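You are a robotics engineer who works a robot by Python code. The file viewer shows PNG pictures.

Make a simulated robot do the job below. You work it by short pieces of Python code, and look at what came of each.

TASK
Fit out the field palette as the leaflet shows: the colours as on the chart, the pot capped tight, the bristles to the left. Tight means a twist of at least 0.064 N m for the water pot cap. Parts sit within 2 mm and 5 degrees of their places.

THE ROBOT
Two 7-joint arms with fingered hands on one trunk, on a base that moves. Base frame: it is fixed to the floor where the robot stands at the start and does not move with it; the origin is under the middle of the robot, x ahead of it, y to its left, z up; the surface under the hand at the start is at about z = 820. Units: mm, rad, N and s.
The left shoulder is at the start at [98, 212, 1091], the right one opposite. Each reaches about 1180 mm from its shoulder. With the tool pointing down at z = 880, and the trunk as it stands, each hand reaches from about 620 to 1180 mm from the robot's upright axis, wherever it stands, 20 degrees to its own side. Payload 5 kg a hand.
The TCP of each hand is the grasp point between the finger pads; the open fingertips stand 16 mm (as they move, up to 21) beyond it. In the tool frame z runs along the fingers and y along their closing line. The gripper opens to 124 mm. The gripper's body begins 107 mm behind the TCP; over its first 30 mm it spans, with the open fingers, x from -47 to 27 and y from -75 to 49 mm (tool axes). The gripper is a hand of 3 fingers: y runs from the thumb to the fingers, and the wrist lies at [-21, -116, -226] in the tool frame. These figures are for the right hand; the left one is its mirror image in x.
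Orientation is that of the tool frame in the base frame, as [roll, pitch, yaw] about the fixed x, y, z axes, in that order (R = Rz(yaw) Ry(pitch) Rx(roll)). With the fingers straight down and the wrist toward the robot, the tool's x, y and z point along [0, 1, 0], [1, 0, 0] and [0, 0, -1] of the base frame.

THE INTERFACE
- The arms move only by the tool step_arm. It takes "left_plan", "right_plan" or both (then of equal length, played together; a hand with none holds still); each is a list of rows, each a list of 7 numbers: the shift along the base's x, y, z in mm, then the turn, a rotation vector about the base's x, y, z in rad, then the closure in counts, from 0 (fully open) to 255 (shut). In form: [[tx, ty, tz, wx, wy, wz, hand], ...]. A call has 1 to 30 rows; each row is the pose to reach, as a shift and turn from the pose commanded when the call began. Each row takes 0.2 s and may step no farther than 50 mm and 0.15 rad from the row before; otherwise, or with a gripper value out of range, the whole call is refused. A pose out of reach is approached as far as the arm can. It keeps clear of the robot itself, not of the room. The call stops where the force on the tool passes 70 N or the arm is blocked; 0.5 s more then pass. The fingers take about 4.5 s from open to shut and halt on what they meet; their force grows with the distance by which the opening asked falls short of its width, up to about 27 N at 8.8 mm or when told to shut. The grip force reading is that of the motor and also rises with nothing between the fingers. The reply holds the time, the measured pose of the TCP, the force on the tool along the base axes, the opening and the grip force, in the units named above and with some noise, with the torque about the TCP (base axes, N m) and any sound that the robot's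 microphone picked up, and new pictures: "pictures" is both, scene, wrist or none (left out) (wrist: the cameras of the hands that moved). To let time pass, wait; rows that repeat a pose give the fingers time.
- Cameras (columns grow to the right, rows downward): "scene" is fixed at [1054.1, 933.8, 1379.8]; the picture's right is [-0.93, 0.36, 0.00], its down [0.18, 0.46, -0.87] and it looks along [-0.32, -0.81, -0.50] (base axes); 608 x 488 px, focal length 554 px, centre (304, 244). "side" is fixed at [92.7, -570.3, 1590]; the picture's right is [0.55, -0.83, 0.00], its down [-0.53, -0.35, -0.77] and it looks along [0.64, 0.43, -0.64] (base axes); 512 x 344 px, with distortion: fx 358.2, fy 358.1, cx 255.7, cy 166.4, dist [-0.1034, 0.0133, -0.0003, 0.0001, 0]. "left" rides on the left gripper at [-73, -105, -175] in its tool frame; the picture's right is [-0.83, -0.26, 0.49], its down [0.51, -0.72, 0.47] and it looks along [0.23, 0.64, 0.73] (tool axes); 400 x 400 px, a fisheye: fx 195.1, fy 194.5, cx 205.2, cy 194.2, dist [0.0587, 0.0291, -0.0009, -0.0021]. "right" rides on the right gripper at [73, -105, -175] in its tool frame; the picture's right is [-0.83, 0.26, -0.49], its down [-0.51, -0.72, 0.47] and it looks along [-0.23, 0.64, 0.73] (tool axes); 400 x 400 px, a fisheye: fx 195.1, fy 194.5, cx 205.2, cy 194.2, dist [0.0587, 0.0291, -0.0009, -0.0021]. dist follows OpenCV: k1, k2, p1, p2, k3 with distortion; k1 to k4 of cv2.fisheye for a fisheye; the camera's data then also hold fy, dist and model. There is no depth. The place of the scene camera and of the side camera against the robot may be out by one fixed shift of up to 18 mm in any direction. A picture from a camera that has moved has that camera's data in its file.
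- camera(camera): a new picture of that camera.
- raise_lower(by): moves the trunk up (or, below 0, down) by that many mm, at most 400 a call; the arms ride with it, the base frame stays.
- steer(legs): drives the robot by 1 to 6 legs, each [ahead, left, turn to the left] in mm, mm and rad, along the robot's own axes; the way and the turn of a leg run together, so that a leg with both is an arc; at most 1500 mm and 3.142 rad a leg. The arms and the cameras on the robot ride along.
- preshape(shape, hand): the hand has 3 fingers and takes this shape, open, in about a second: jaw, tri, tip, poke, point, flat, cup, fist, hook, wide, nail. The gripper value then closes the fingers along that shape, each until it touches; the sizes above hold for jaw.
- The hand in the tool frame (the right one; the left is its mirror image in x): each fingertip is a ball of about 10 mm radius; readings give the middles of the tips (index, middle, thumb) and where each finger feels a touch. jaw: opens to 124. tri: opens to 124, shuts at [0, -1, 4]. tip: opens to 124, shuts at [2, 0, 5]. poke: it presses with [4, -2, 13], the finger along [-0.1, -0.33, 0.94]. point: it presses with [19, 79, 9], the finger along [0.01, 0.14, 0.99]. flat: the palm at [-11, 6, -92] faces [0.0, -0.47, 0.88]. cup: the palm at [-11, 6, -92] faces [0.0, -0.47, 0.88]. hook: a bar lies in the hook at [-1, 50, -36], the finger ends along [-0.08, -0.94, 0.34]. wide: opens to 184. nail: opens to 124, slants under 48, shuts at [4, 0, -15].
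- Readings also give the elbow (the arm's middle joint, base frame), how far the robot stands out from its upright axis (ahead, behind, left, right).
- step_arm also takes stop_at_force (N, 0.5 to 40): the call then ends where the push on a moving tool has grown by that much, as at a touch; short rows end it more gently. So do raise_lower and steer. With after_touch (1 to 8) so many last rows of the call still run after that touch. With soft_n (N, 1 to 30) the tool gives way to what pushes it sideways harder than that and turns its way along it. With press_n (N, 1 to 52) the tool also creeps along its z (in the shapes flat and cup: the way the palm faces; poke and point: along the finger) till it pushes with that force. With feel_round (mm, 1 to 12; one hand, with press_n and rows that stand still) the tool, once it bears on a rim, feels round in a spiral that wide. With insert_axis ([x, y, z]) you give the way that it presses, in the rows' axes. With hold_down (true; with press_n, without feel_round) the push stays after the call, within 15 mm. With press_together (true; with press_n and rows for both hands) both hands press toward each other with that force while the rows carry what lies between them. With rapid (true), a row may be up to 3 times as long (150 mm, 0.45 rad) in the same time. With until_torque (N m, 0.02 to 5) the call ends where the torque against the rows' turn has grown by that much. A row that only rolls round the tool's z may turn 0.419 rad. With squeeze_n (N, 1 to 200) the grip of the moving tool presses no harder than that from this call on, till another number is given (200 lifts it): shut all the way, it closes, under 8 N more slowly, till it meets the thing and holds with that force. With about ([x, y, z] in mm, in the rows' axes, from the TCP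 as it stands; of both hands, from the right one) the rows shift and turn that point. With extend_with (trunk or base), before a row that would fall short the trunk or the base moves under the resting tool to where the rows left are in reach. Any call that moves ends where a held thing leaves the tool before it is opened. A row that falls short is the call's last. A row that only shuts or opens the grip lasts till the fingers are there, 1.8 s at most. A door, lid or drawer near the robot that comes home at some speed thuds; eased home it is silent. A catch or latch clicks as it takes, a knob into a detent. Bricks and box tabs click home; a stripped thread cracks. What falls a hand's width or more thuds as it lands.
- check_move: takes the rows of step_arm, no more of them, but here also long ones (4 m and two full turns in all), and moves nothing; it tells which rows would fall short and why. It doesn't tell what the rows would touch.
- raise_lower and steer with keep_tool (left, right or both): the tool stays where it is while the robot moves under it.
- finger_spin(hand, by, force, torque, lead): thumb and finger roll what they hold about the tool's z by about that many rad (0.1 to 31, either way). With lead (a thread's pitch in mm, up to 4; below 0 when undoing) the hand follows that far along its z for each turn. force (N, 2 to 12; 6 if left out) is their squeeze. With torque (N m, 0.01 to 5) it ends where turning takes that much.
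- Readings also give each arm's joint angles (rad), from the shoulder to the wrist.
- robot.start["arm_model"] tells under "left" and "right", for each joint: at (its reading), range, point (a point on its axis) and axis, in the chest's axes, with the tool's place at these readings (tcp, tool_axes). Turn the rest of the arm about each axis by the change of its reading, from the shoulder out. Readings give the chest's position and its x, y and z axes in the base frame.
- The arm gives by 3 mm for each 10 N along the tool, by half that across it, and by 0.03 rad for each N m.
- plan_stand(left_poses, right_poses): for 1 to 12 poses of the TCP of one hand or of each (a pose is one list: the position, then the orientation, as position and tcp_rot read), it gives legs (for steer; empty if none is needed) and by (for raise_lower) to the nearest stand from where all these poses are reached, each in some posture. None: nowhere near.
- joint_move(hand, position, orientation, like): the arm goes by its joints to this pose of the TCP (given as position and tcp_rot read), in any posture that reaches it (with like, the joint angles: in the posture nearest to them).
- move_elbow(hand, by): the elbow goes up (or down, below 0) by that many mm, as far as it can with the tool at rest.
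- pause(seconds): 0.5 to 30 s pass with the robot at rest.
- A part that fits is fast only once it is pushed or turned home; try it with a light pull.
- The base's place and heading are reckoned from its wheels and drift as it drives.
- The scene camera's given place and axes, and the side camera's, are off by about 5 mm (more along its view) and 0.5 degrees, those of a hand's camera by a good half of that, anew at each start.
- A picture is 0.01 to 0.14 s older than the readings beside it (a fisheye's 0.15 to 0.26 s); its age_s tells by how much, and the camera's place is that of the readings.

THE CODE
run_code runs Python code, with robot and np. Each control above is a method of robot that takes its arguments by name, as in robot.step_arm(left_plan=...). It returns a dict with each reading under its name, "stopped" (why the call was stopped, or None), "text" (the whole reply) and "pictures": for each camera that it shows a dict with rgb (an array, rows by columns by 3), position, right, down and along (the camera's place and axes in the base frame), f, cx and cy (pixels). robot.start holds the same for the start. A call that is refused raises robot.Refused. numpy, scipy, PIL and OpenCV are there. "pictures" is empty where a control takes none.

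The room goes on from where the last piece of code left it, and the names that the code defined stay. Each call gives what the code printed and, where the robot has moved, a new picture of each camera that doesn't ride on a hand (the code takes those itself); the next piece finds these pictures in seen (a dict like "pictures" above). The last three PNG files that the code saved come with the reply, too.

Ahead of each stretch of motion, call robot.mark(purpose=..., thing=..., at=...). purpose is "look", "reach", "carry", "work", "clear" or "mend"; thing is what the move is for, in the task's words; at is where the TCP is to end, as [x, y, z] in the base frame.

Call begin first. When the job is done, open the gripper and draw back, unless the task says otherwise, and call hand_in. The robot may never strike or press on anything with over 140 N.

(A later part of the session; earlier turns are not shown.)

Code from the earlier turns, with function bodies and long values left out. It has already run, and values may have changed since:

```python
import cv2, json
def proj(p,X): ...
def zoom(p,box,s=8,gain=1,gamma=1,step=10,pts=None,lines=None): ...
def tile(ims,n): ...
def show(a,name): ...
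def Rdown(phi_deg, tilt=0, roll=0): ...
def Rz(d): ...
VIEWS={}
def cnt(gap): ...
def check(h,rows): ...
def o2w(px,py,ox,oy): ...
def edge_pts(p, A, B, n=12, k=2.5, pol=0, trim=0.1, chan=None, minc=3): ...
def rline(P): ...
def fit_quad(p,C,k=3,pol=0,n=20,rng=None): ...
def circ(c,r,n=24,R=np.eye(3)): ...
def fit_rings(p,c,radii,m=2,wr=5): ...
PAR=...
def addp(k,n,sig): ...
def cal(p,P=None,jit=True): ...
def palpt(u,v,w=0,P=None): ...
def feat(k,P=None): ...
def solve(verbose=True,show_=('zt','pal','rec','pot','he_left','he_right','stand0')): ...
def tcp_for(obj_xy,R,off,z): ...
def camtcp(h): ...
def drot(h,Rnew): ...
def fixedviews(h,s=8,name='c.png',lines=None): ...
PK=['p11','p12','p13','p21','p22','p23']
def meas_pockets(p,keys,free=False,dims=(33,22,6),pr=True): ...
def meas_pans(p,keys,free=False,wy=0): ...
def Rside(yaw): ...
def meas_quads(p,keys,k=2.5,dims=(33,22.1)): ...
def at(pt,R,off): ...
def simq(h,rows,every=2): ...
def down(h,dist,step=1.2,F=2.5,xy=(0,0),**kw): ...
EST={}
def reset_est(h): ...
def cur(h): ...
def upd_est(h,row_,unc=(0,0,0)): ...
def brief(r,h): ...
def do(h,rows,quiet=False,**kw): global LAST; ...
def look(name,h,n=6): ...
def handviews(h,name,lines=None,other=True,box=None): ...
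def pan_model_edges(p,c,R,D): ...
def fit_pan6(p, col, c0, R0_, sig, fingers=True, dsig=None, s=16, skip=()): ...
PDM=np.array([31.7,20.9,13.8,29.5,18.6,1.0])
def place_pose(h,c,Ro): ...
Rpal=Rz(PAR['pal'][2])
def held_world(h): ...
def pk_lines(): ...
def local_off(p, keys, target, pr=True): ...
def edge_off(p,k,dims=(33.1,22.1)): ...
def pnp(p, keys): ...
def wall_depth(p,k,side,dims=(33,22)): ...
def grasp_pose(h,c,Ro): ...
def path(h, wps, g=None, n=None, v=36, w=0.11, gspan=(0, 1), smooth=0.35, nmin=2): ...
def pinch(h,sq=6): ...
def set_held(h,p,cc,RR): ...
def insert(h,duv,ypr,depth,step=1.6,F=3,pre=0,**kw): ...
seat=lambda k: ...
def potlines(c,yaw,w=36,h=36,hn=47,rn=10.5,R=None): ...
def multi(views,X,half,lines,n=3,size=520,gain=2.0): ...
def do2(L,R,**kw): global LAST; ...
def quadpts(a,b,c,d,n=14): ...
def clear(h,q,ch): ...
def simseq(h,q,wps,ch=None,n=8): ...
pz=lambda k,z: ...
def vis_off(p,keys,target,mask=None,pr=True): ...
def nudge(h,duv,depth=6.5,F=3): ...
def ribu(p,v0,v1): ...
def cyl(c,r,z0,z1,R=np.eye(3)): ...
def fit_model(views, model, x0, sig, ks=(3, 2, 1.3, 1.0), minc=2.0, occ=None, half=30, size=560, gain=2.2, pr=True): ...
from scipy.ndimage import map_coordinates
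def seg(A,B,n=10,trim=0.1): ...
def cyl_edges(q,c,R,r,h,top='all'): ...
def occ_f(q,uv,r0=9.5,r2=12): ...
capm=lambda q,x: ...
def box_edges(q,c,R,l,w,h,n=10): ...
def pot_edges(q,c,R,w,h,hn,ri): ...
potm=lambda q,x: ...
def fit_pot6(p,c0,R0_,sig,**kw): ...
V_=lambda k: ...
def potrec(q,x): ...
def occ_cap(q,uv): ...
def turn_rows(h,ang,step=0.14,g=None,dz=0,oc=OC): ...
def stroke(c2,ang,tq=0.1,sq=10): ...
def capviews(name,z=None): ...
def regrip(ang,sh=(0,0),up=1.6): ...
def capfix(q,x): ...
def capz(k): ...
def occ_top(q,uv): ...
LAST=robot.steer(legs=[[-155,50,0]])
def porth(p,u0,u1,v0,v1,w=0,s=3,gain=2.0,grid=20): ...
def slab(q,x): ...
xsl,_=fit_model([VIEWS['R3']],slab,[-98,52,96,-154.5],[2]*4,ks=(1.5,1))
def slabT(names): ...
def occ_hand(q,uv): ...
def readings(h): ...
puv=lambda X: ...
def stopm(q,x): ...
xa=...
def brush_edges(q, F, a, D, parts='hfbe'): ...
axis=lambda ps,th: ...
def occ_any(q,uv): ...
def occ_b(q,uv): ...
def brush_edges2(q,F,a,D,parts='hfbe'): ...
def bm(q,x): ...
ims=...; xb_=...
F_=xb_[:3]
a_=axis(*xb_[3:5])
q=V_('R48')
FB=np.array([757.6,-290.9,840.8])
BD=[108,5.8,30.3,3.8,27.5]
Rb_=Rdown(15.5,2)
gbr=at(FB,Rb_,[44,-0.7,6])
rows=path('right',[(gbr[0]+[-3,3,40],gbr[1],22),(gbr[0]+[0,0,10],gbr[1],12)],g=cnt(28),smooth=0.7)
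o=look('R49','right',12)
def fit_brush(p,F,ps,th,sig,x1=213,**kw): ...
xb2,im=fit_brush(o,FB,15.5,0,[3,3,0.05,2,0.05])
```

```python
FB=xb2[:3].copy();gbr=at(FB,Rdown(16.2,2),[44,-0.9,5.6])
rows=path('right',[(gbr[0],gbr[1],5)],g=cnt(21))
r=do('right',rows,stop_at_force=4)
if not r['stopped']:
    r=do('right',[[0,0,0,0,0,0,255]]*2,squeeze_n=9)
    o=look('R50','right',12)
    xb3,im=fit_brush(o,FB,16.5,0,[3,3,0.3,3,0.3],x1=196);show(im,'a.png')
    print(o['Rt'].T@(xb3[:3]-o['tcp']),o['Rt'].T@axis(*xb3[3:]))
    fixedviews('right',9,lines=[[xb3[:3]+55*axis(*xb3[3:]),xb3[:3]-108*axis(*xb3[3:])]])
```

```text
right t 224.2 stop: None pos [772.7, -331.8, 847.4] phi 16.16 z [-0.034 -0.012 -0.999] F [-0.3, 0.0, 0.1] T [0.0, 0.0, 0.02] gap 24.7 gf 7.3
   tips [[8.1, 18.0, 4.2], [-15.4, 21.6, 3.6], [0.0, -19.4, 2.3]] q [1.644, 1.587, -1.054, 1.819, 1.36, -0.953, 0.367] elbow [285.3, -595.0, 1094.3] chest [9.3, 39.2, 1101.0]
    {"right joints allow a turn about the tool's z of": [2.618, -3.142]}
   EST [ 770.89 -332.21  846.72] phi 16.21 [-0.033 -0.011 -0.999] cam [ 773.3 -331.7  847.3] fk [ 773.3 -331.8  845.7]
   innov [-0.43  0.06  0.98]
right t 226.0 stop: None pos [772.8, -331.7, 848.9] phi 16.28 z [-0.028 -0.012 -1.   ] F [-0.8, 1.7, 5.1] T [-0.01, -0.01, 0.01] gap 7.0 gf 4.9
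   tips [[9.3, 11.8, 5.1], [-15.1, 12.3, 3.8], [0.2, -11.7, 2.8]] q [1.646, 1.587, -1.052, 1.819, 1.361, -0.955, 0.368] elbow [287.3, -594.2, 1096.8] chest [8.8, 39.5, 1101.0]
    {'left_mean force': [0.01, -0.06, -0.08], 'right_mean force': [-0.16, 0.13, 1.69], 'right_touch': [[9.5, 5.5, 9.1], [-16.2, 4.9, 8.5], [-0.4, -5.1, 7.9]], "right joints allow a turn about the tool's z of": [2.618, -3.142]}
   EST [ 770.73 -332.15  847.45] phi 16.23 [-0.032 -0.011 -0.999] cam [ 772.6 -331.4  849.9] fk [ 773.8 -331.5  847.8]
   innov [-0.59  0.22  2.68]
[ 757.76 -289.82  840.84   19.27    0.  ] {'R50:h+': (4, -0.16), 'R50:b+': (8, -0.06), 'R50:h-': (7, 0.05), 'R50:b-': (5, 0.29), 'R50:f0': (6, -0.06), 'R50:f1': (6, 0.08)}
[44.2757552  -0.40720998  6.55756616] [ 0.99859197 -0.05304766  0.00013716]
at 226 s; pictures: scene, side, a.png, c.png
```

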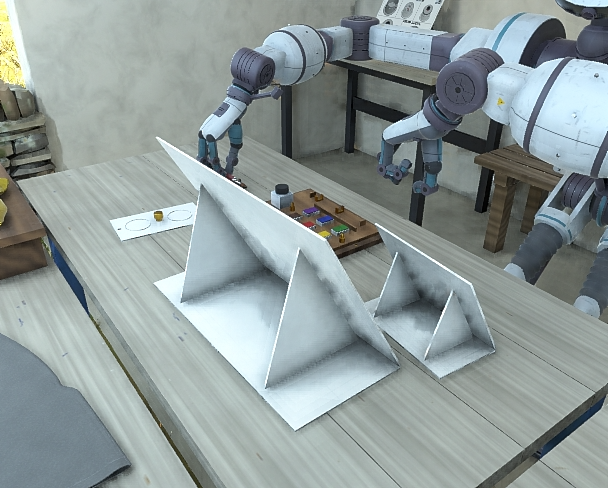

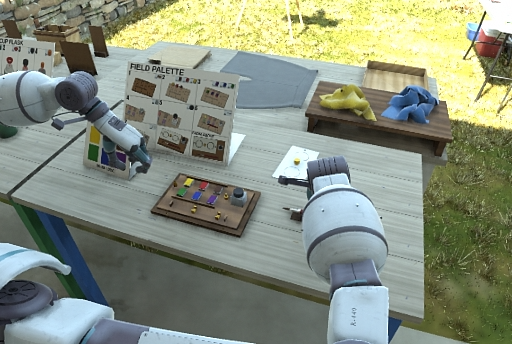

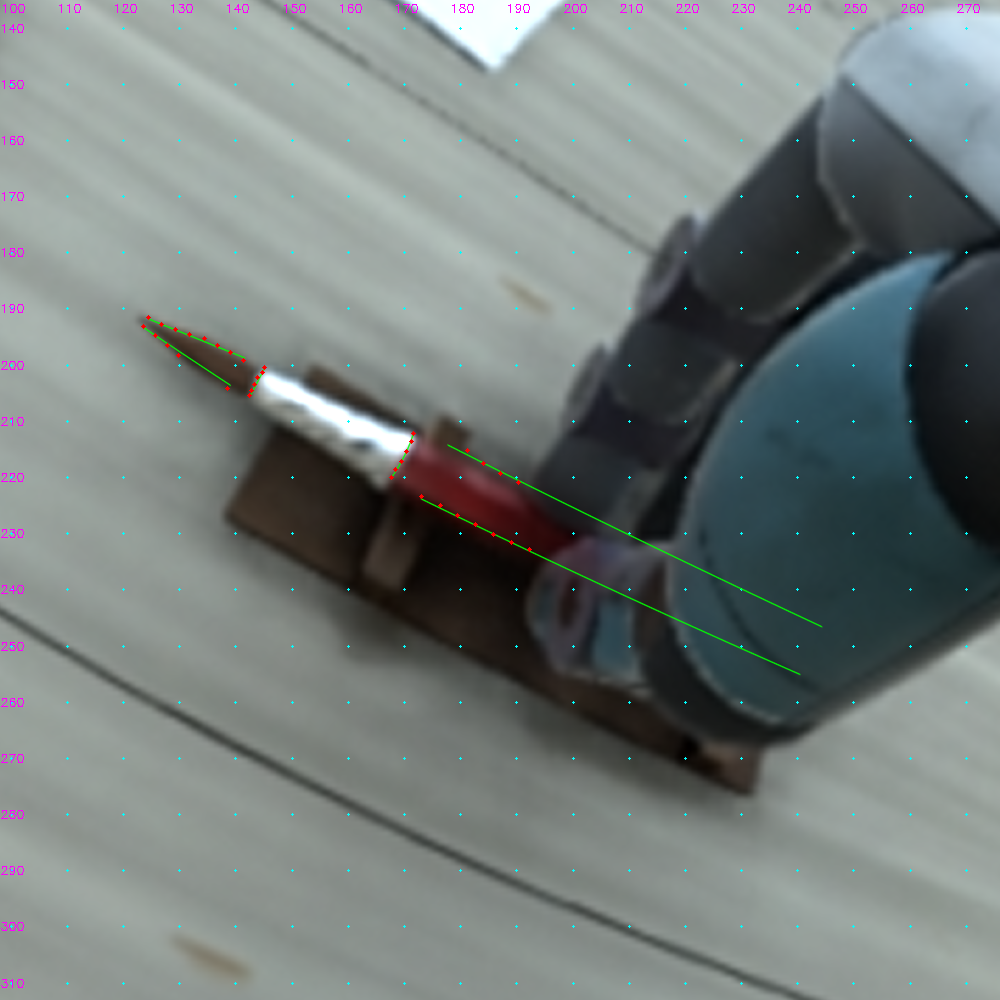

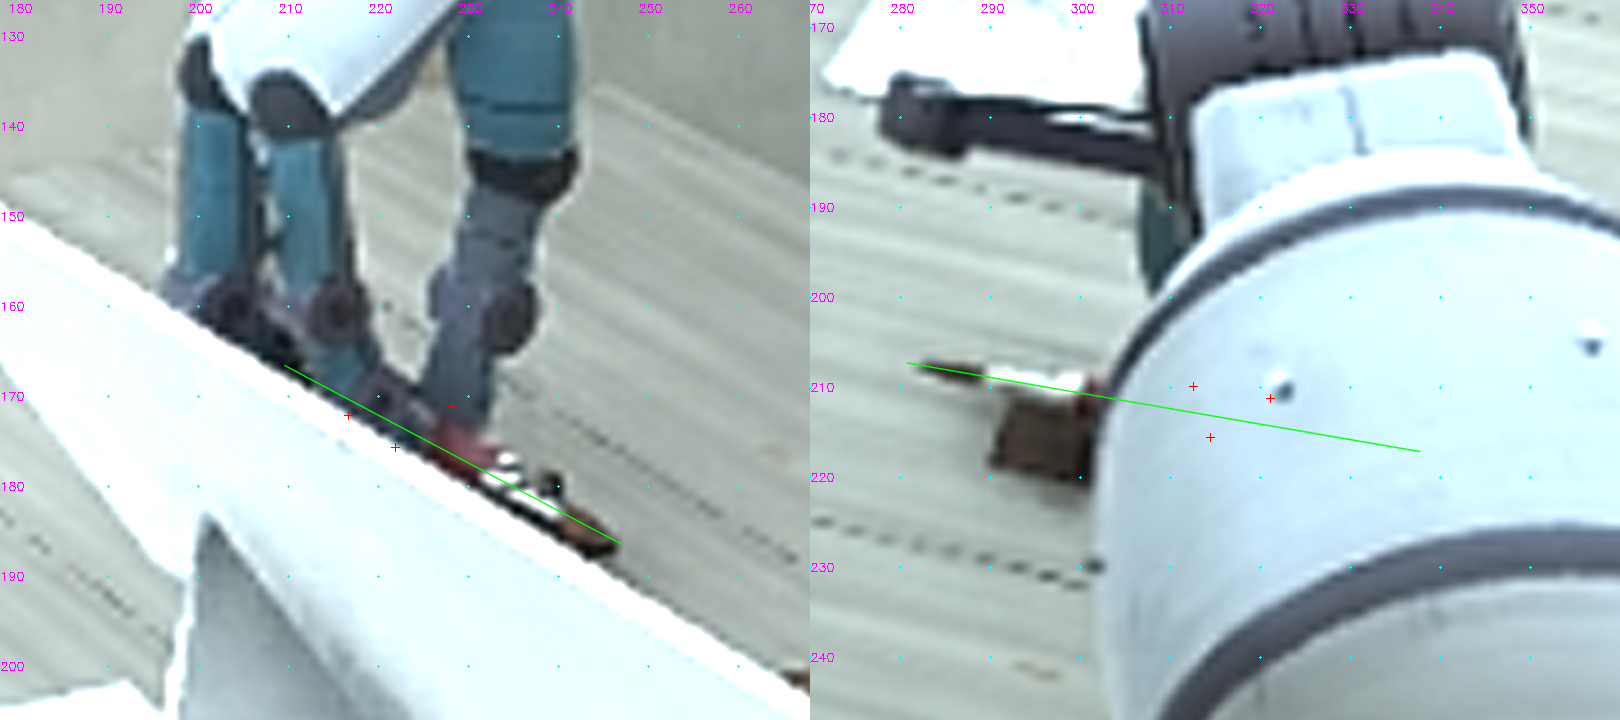

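```python
robot.mark(purpose='mend',thing='brush',at=[771,-332,842.5])
EST['right'][0][2]=846.8
r=do('right',[[0,0,0,0,0,0,cnt(20)]])
print(r['right_finger_gap'],r.get('right_touch'))
r=down('right',4.4,step=1.5,F=3)
o=look('R51','right',12)
xb3,im=fit_brush(o,FB-[1.3,0.2,2.3],17,0,[3,3,0.05,3,0.05],x1=200);show(im,'a.png')
print(o['Rt'].T@(xb3[:3]-o['tcp']),o['Rt'].T@axis(*xb3[3:]))
fixedviews('right',9,lines=[[xb3[:3]+55*axis(*xb3[3:]),xb3[:3]-108*axis(*xb3[3:])]])
```

```text
right t 228.2 stop: None pos [774.1, -331.5, 850.7] phi 16.17 z [-0.032 -0.01  -0.999] F [0.0, 0.2, -0.2] T [0.01, 0.0, 0.0] gap 20.5 gf 0.1
   tips [[8.4, 19.2, 4.0], [-15.8, 19.1, 3.8], [0.3, -20.2, 3.8]] q [1.646, 1.587, -1.049, 1.819, 1.363, -0.96, 0.367] elbow [287.8, -593.9, 1092.5] chest [9.3, 39.3, 1101.0]
    {'left_mean force': [-0.24, 0.34, -0.17], 'right_mean force': [0.1, 0.09, 0.5], "right joints allow a turn about the tool's z of": [1.571, -3.142]}
   EST [ 770.83 -332.13  847.69] phi 16.22 [-0.032 -0.011 -0.999] cam [ 773.1 -331.8  850.8] fk [ 773.3 -331.7  848.9]
   innov [0.46 0.08 3.95]
20.5 None
right t 229.1 stop: None pos [773.5, -333.0, 842.3] phi 16.17 z [-0.032 -0.01  -0.999] F [0.3, 0.0, -0.2] T [0.01, -0.02, 0.0] gap 21.1 gf 0.0
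   tips [[8.4, 19.2, 4.0], [-15.8, 19.1, 3.8], [0.3, -20.2, 3.8]] q [1.637, 1.585, -1.056, 1.819, 1.356, -0.944, 0.37] elbow [287.8, -593.9, 1092.5] chest [9.3, 39.3, 1101.0]
    {"right joints allow a turn about the tool's z of": [2.618, -3.142]}
   EST [ 770.85 -332.21  843.2 ] phi 16.18 [-0.032 -0.011 -0.999] cam [ 773.2 -331.2  843.4] fk [ 773.6 -330.5  841.1]
   innov [ 0.1  -0.4  -0.45]
[ 757.97 -290.46  838.51   17.22    0.  ] {'R51:h+': (4, 0.2), 'R51:b+': (8, -0.47), 'R51:h-': (5, -0.15), 'R51:b-': (8, 0.38), 'R51:f0': (6, -0.24), 'R51:f1': (6, 0.17)}
[43.68736225 -0.57539822  4.64746835] [ 0.99983469 -0.01815636 -0.00097356]
at 229 s; pictures: scene, side, a.png, c.png
```

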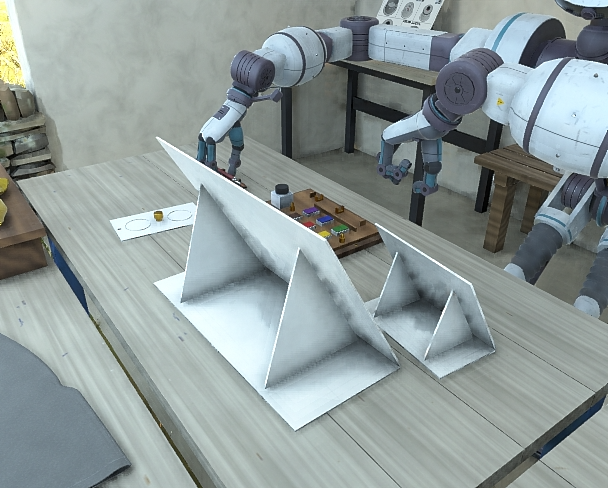

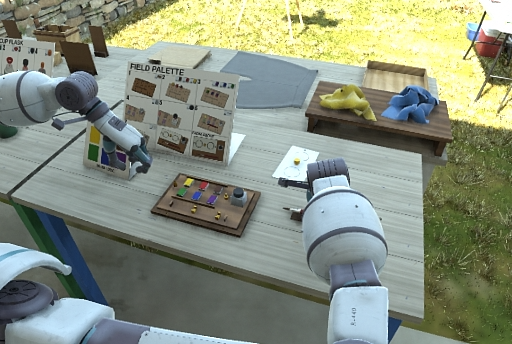

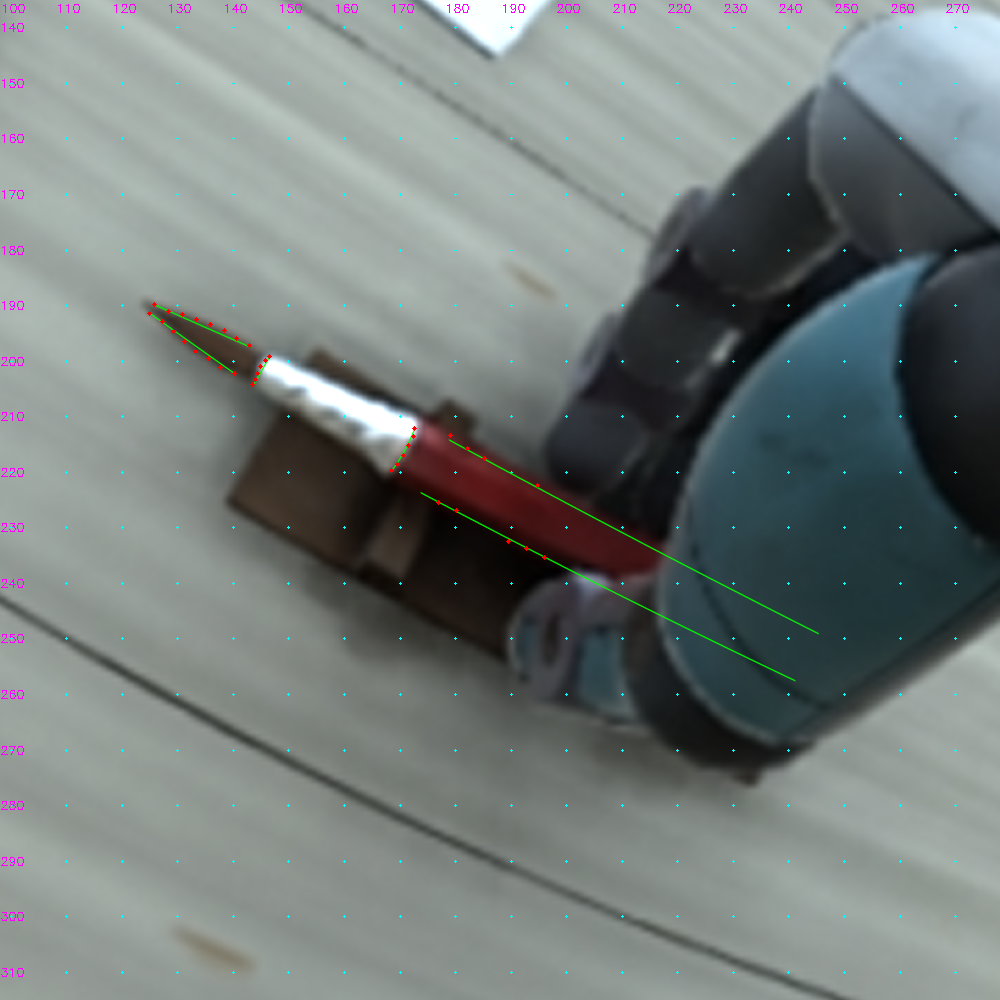

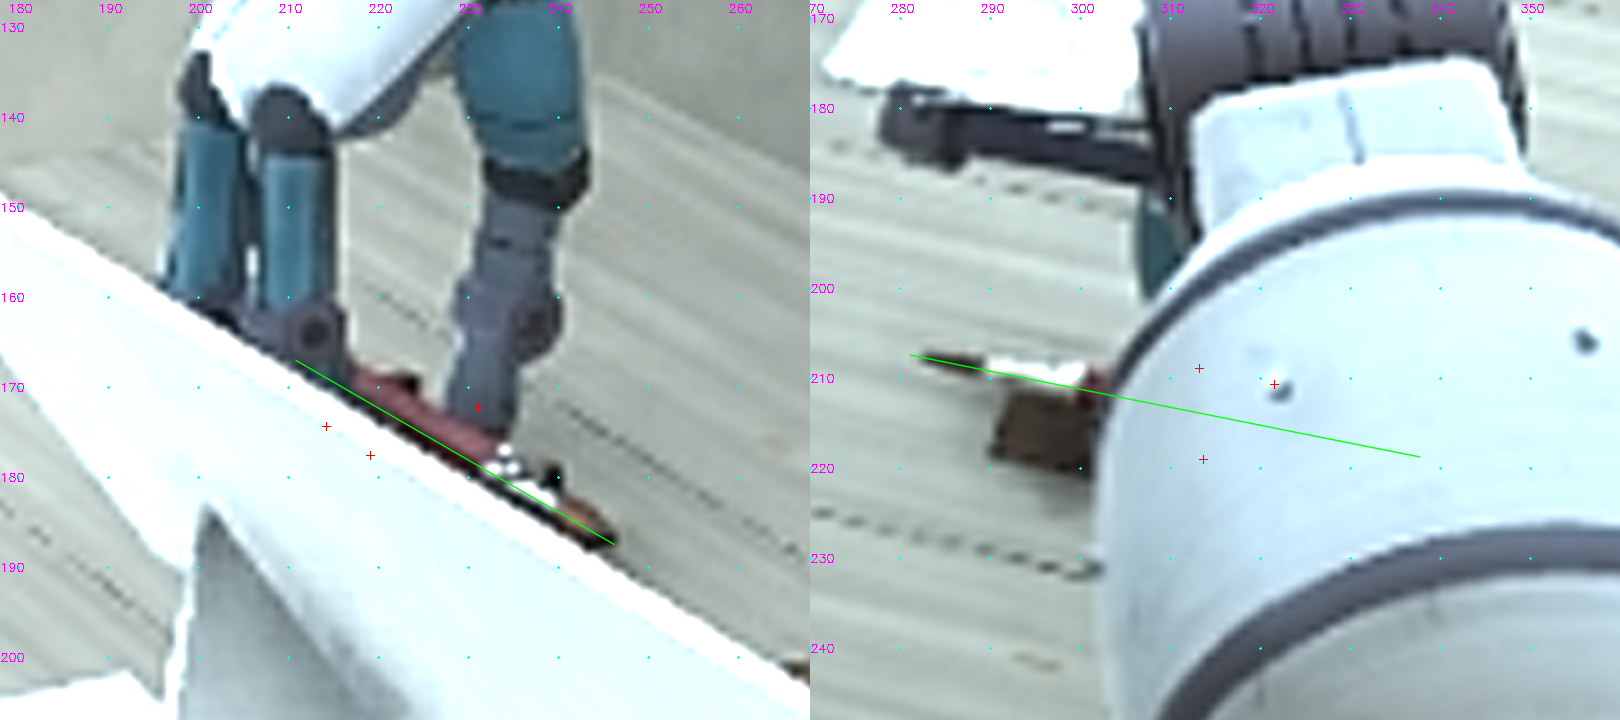

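```python
EST['right'][0][2]=842.6
robot.mark(purpose='reach',thing='brush',at=[771,-332,842.5])
r=do('right',[[0,0,0,0,0,0,255]]*2,squeeze_n=8)
o=look('R52','right',12)
xb3,im=fit_brush(o,FB-[0.5,0,1.2],17,0,[3,3,0.05,3,0.05],x1=196);show(im,'a.png')
print(o['Rt'].T@(xb3[:3]-o['tcp']),o['Rt'].T@axis(*xb3[3:]))
fixedviews('right',9,lines=[[xb3[:3]+55*axis(*xb3[3:]),xb3[:3]-108*axis(*xb3[3:])]])
```

```text
right t 230.5 stop: None pos [773.5, -333.0, 842.4] phi 16.17 z [-0.032 -0.01  -0.999] F [-0.9, -0.2, -0.4] T [0.02, 0.02, 0.02] gap 11.8 gf 7.7
   tips [[8.9, 14.3, 4.1], [-15.6, 13.7, 3.9], [0.0, -14.2, 2.7]] q [1.637, 1.587, -1.056, 1.819, 1.356, -0.944, 0.37] elbow [287.8, -593.9, 1092.5] chest [9.3, 39.3, 1101.0]
    {'left_mean force': [0.13, 0.24, -0.3], 'right_mean force': [0.16, 0.08, 0.28], 'right_touch': [[9.5, 6.9, 2.2], [-16.3, 6.1, 1.6], [0.1, -4.8, 2.7]], "right joints allow a turn about the tool's z of": [2.618, -3.142]}
   EST [ 770.87 -332.26  842.66] phi 16.16 [-0.032 -0.011 -0.999] cam [ 773.2 -331.2  843.5] fk [ 773.3 -331.9  841.5]
   innov [ 0.1  -0.31  0.35]
[ 757.69 -290.65  839.6    17.05   -0.  ] {'R52:h+': (5, -0.07), 'R52:b+': (1, 0.05), 'R52:h-': (1, 0.23), 'R52:f0': (5, 0.03), 'R52:f1': (5, -0.07)}
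[43.64121249 -0.97494263  3.02550287] [ 0.99987921 -0.01550419 -0.00109176]
at 231 s; pictures: scene, side, a.png, c.png
```

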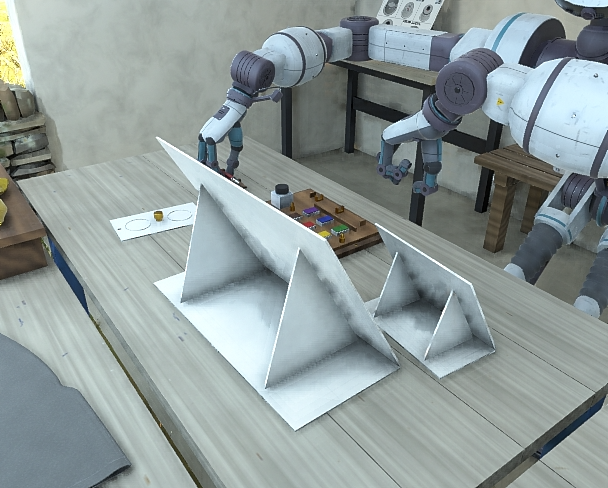

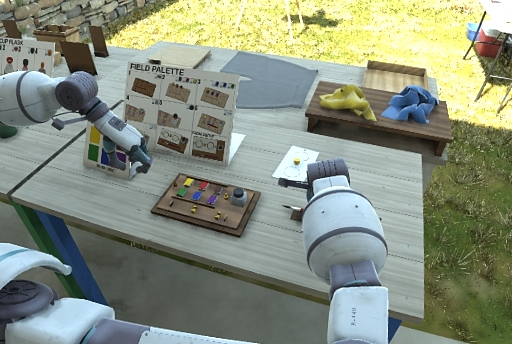

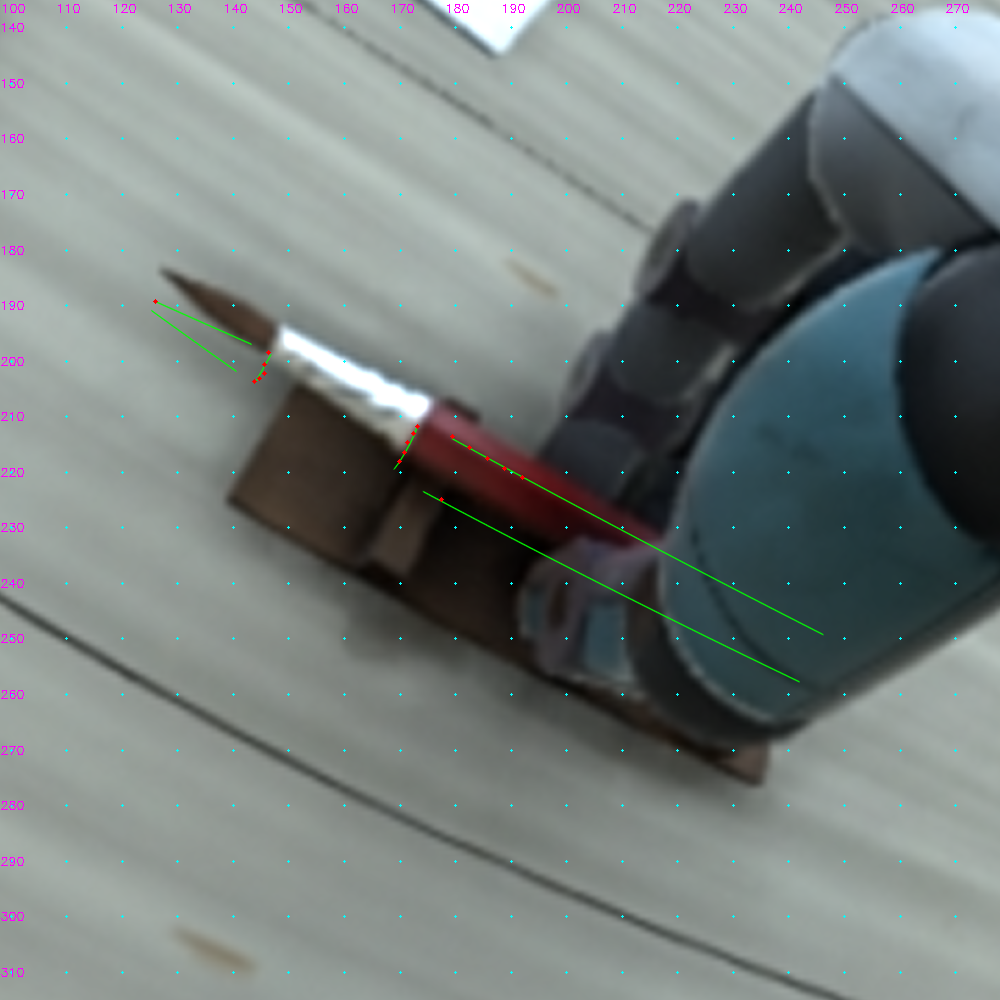

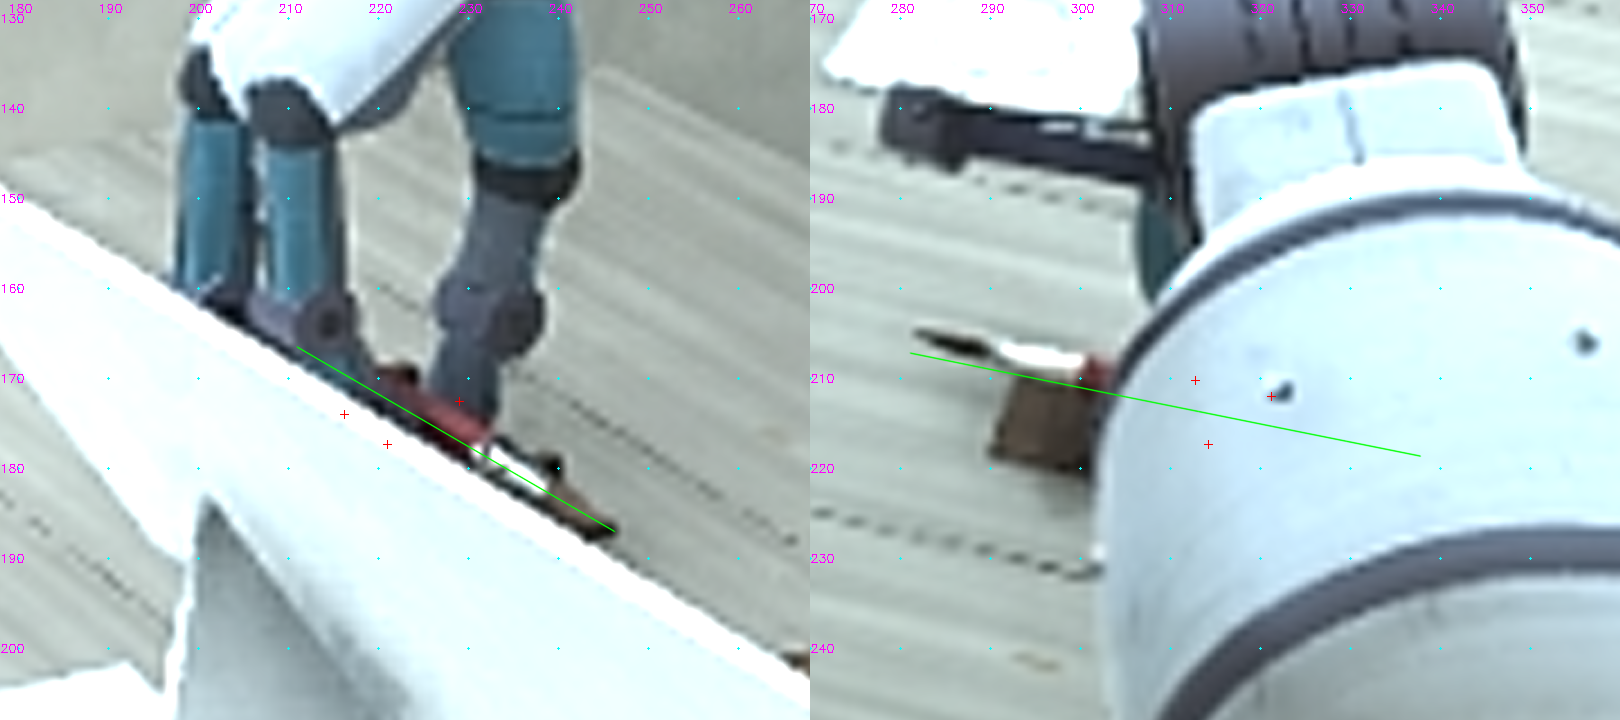

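```python
o=VIEWS['R52'];F0=o['tcp']+o['Rt']@[43.7,2.6,1.3]
xb3,im=fit_brush(o,F0,14.5,0.5,[3,3,0.3,3,0.5],x1=196)
Ft=o['Rt'].T@(xb3[:3]-o['tcp']);at_=o['Rt'].T@axis(*xb3[3:]);print(Ft,at_)
dphi=np.degrees(np.arctan2(at_[1],at_[0]))
tg=at(palpt(-78.3,-3.0,22),Rdown(14.5+dphi,4),Ft);print(tg[0],dphi)
p0,R0_=cur('right')
robot.mark(purpose='carry',thing='brush',at=[float(v) for v in tg[0]-[0,0,8]])
wps=[(p0+[0,0,12],R0_,8),(p0+[-8,5,40],R0_,20),((650,-215,900),tg[1],36),(tg[0]+[1,-4,22],tg[1],32),(tg[0],tg[1],11)]
simseq('right',np.array(LAST['right_joint angles']),[(str(i),w[:2]) for i,w in enumerate(wps)])
rows=path('right',wps,smooth=0.7);c_=check('right',rows);print(len(rows),c_)
if 'every' in c_ and abs(dphi)<5:
    r=do('right',rows)
    o=look('R53','right',12);l=look('L43','left',12);s_=look('sc10','scene',10);d_=look('sd10','side',10)
    F0=o['tcp']+o['Rt']@Ft;a0=o['Rt']@at_
    show(multi([o,l,s_,d_],F0-25*a0,90,[[F0+55*a0,F0-108*a0]],n=2,size=850,gain=2.0),'a.png')
```

```text
[ 761.65 -289.06  841.37   15.26    0.67] {'R52:h+': (4, 0.12), 'R52:b+': (8, -0.47), 'R52:h-': (6, -0.02), 'R52:b-': (8, 0.48), 'R52:f0': (6, -0.16), 'R52:f1': (6, 0.14)}
[44.06590497  3.20831812  1.1106033 ] [ 0.99978605  0.01536637 -0.01384628]
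[597.39054975 -67.29314069 863.12803965] 0.8805470793427347
0 [ 1.65  1.59 -1.04  1.83  1.37 -0.97  0.37] 0.0 [ 284. -595. 1095.] {'chart': (524, 'cam'), 'leaf': (325, 'pip'), 'table': (81, 'kn')} (-37, 100)
1 [ 1.68  1.6  -1.01  1.85  1.38 -1.02  0.37] 0.0 [ 280. -597. 1099.] {'chart': (524, 'cam'), 'leaf': (327, 'pip'), 'table': (96, 'kn')} (-36, 101)
2 [ 1.7   1.62 -0.98  2.21  1.27 -1.19  0.74] 0.0 [ 274. -599. 1104.] {'chart': (433, 'kn'), 'leaf': (259, 'pip'), 'table': (123, 'kn')} (-61, 88)
3 [ 1.74  1.33 -0.99  2.37  1.08 -1.46  1.08] 0.0 [ 382. -536. 1043.] {'chart': (290, 'kn'), 'leaf': (196, 'pip'), 'table': (122, 'kn')} (-77, 74)
4 [ 1.7   1.32 -1.01  2.38  1.03 -1.44  1.1 ] 0.0 [ 382. -535. 1036.] {'chart': (285, 'kn'), 'leaf': (186, 'pip'), 'table': (100, 'kn')} (-79, 72)
16 every row is in reach
right t 234.0 stop: None pos [600.3, -66.5, 863.2] phi 15.42 z [-0.071 -0.021 -0.997] F [-0.5, 0.5, 0.5] T [-0.02, 0.01, -0.01] gap 12.4 gf 8.0
   tips [[7.6, 14.0, 4.2], [-15.9, 13.7, 3.2], [0.0, -14.2, 2.7]] q [1.693, 1.312, -0.998, 2.365, 1.035, -1.445, 1.086] elbow [384.8, -535.3, 1033.1] chest [9.4, 39.2, 1100.5]
    {'right_touch': [[8.1, 6.7, 1.9], [-14.0, 5.5, 1.4], [-0.2, -4.6, 2.3]], "right joints allow a turn about the tool's z of": [1.745, -4.014]}
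   EST [597.52 -67.26 863.26] phi 15.42 [-0.069 -0.02  -0.997] cam [600.2 -67.  864. ] fk [600.9 -66.1 862.8]
   innov [0.43 0.12 0.46]
at 234 s; pictures: scene, side, a.png
```

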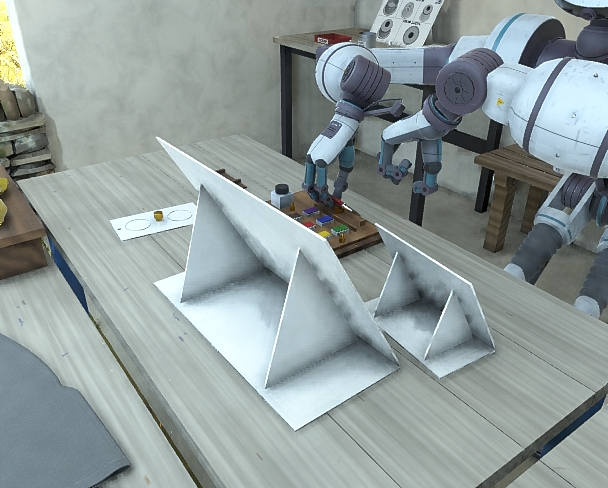

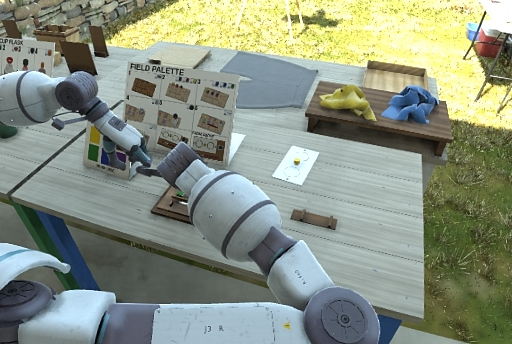

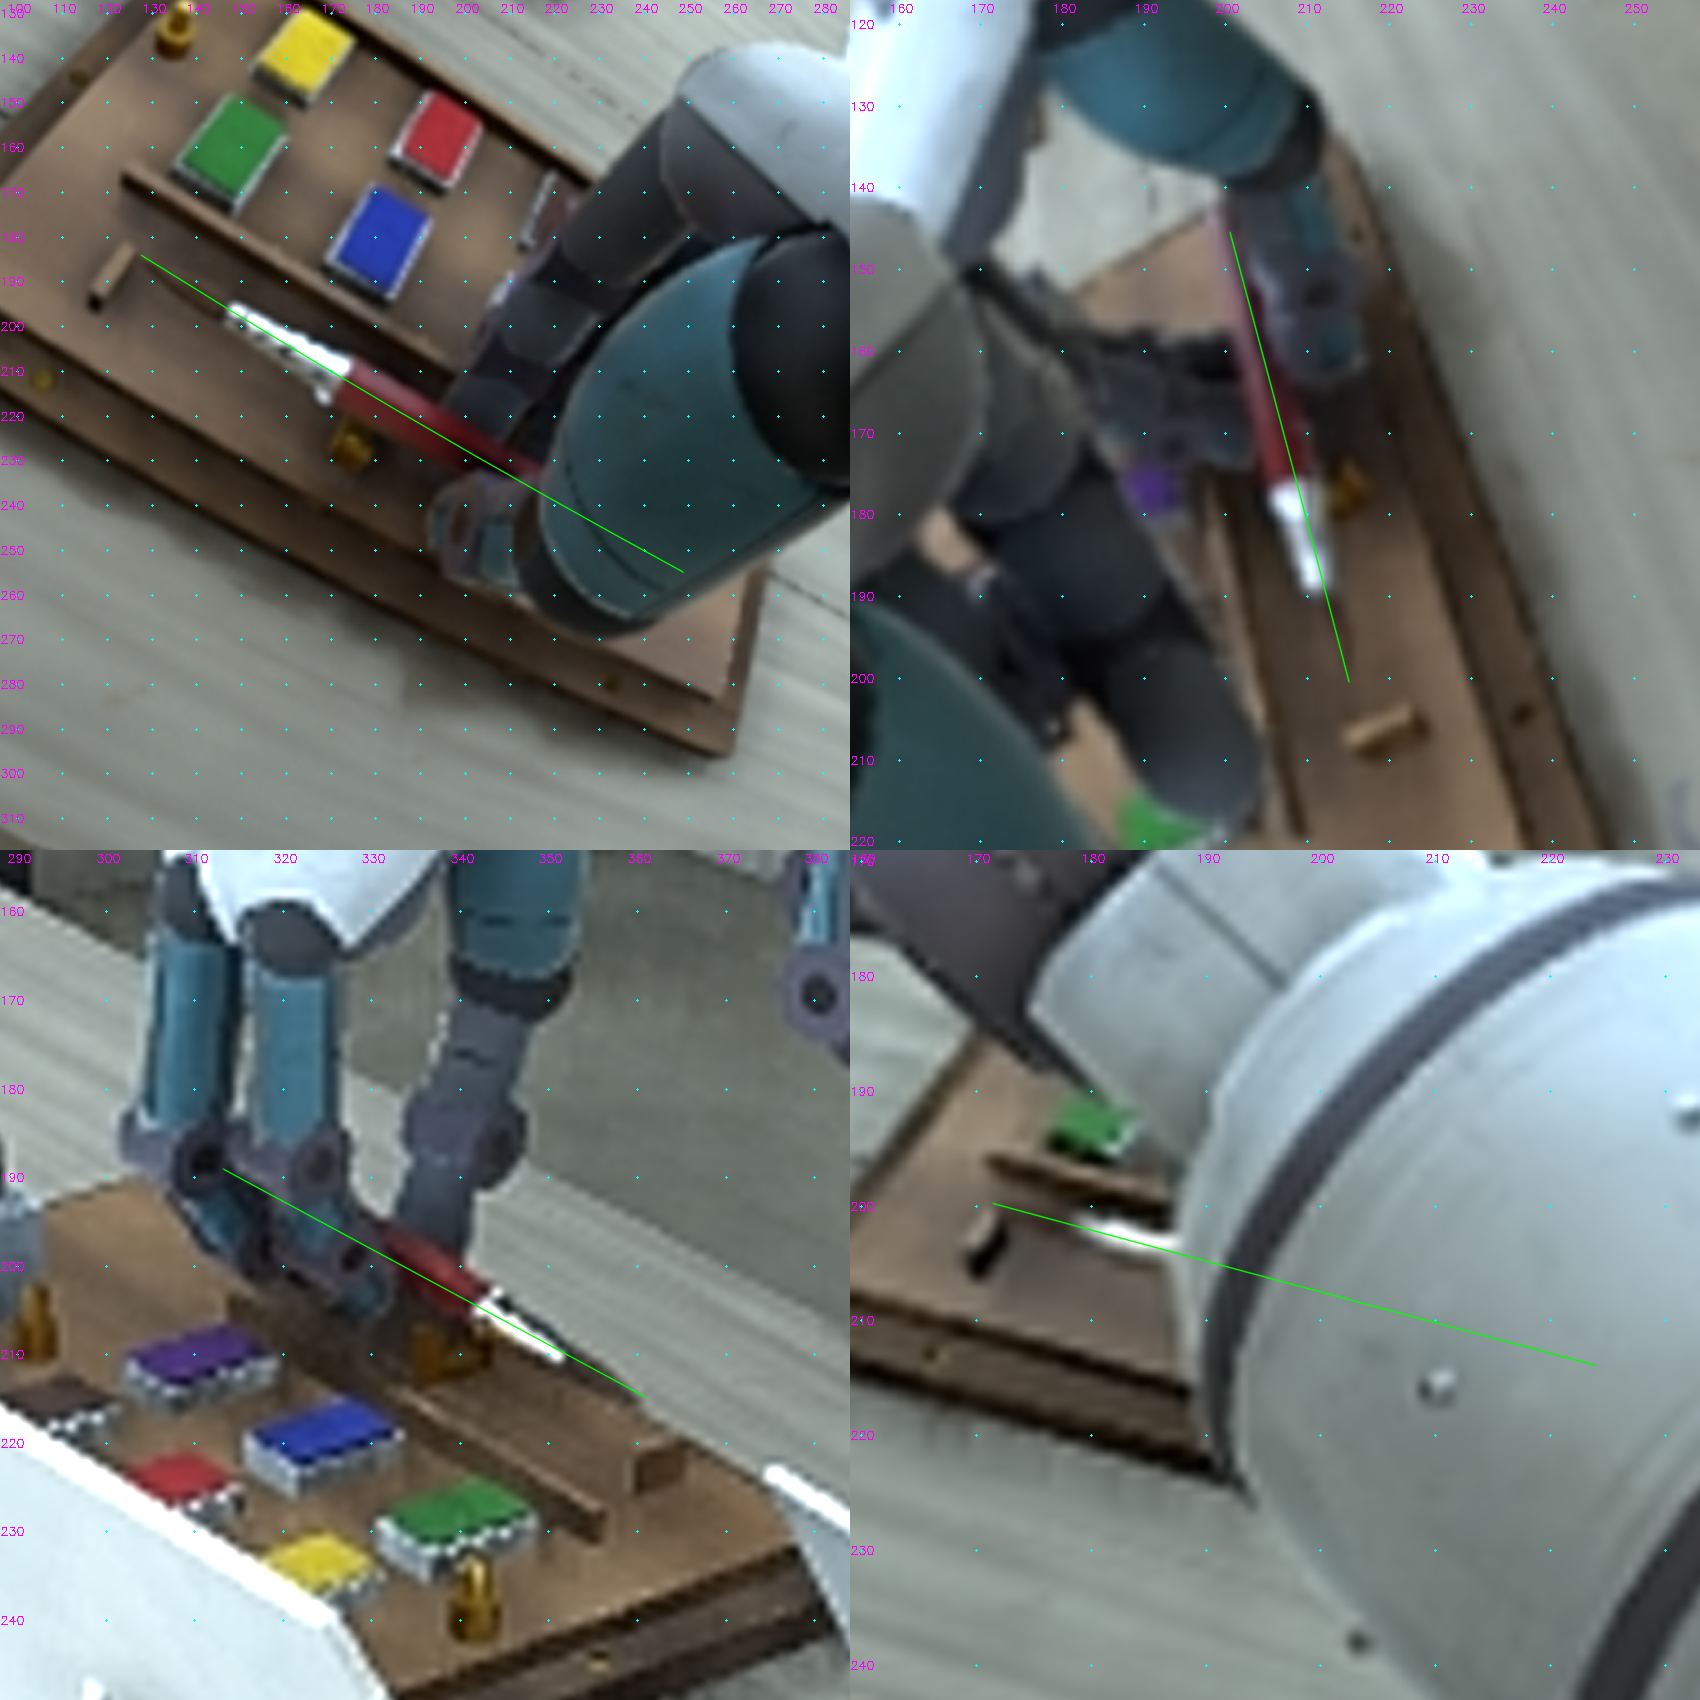

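```python
def pal_edges(q,names):
    E={n:v for n,v in slab(q,xsl).items()}
    E.update({'s'+n:v for n,v in box_edges(q,palpt(xa[0],xa[1]),Rpal,xa[2],xa[3],xa[4],6).items() if n in('t1','t3','b1') or n[0]=='v'})
    for k in PK:
        c=feat(k)-[0,0,5.6]
        for n,(A,B) in pan_model_edges(q,c,Rpal,PDM).items():
            if n[0]=='p': E[k+n]=(seg(A,B,5,0.15),0)
    return {n:v for n,v in E.items() if any(n.startswith(m) for m in names)}
def register(p,names,sig,occ,half=75):
    c=palpt(-60,10)
    x,im=fit_model([p],lambda q,x:{n:((X-c)@Rz(x[3]).T+c+Rpal@x[:3],0) for n,(X,_) in pal_edges(q,names).items()},np.zeros(4),sig,ks=(1.3,1,0.8),occ=occ,half=half,pr=False)
    q=cal(p);R=Rz(-x[3]);g=dict(p);g['name']=p['name']+'g';g.pop('Rc',None);g['hand0']=p['hand'];g['hand']='none';PAR['he_none']=np.zeros(6)
    g['position']=R@(q['position']-c-Rpal@x[:3])+c
    for k in('right','down','along'): g[k]=R@q[k]
    print(p['name'],x.round(2));return g,im[0]
def occR(q,uv): return ((uv[:,0]>190)&(uv[:,1]<272)&(uv[:,1]>205))|((uv[:,0]>208)&(uv[:,1]<272))
gR,i1=register(VIEWS['R53'],('near','left','s','p21','p22','p11','p12'),[2,2,0.7,0.3],occR)
gL,i2=register(VIEWS['L43'],('near','left','s'),[2,2,0.01,0.2],lambda q,uv:(uv[:,1]<165)|(uv[:,0]<212))
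gS,i3=register(VIEWS['sc10'],('near','s','p21','p22','p23'),[2,2,1,0.01],lambda q,uv:(uv[:,1]<217)&(uv[:,0]>320)|(uv[:,1]<205))
gD,i4=register(VIEWS['sd10'],('near','left','s'),[2,2,0.5,0.01],lambda q,uv:uv[:,0]>185)
show(tile([i1,i2,i3,i4],2),'b.png')
show(np.vstack([np.hstack([zoom(cal(gR),(120,178,215,240),11,3.0,gamma=0.8,step=5),zoom(cal(gL),(190,140,240,202),11,3.0,gamma=0.8,step=5)]),np.hstack([zoom(cal(gS),(320,190,370,225),19,1.5,gamma=0.8,step=5),zoom(cal(gD),(164,186,198,221),19,1.5,gamma=0.8,step=5)])[:,:1595]]),'a.png')
```

```text
R53 [-0.96  1.35 -1.99 -0.24]
L43 [ 0.02  2.12 -0.    0.06]
sc10 [-0.85  0.27 -0.38  0.  ]
sd10 [-0.16  0.81  0.03 -0.  ]
at 234 s; pictures: b.png, a.png
```

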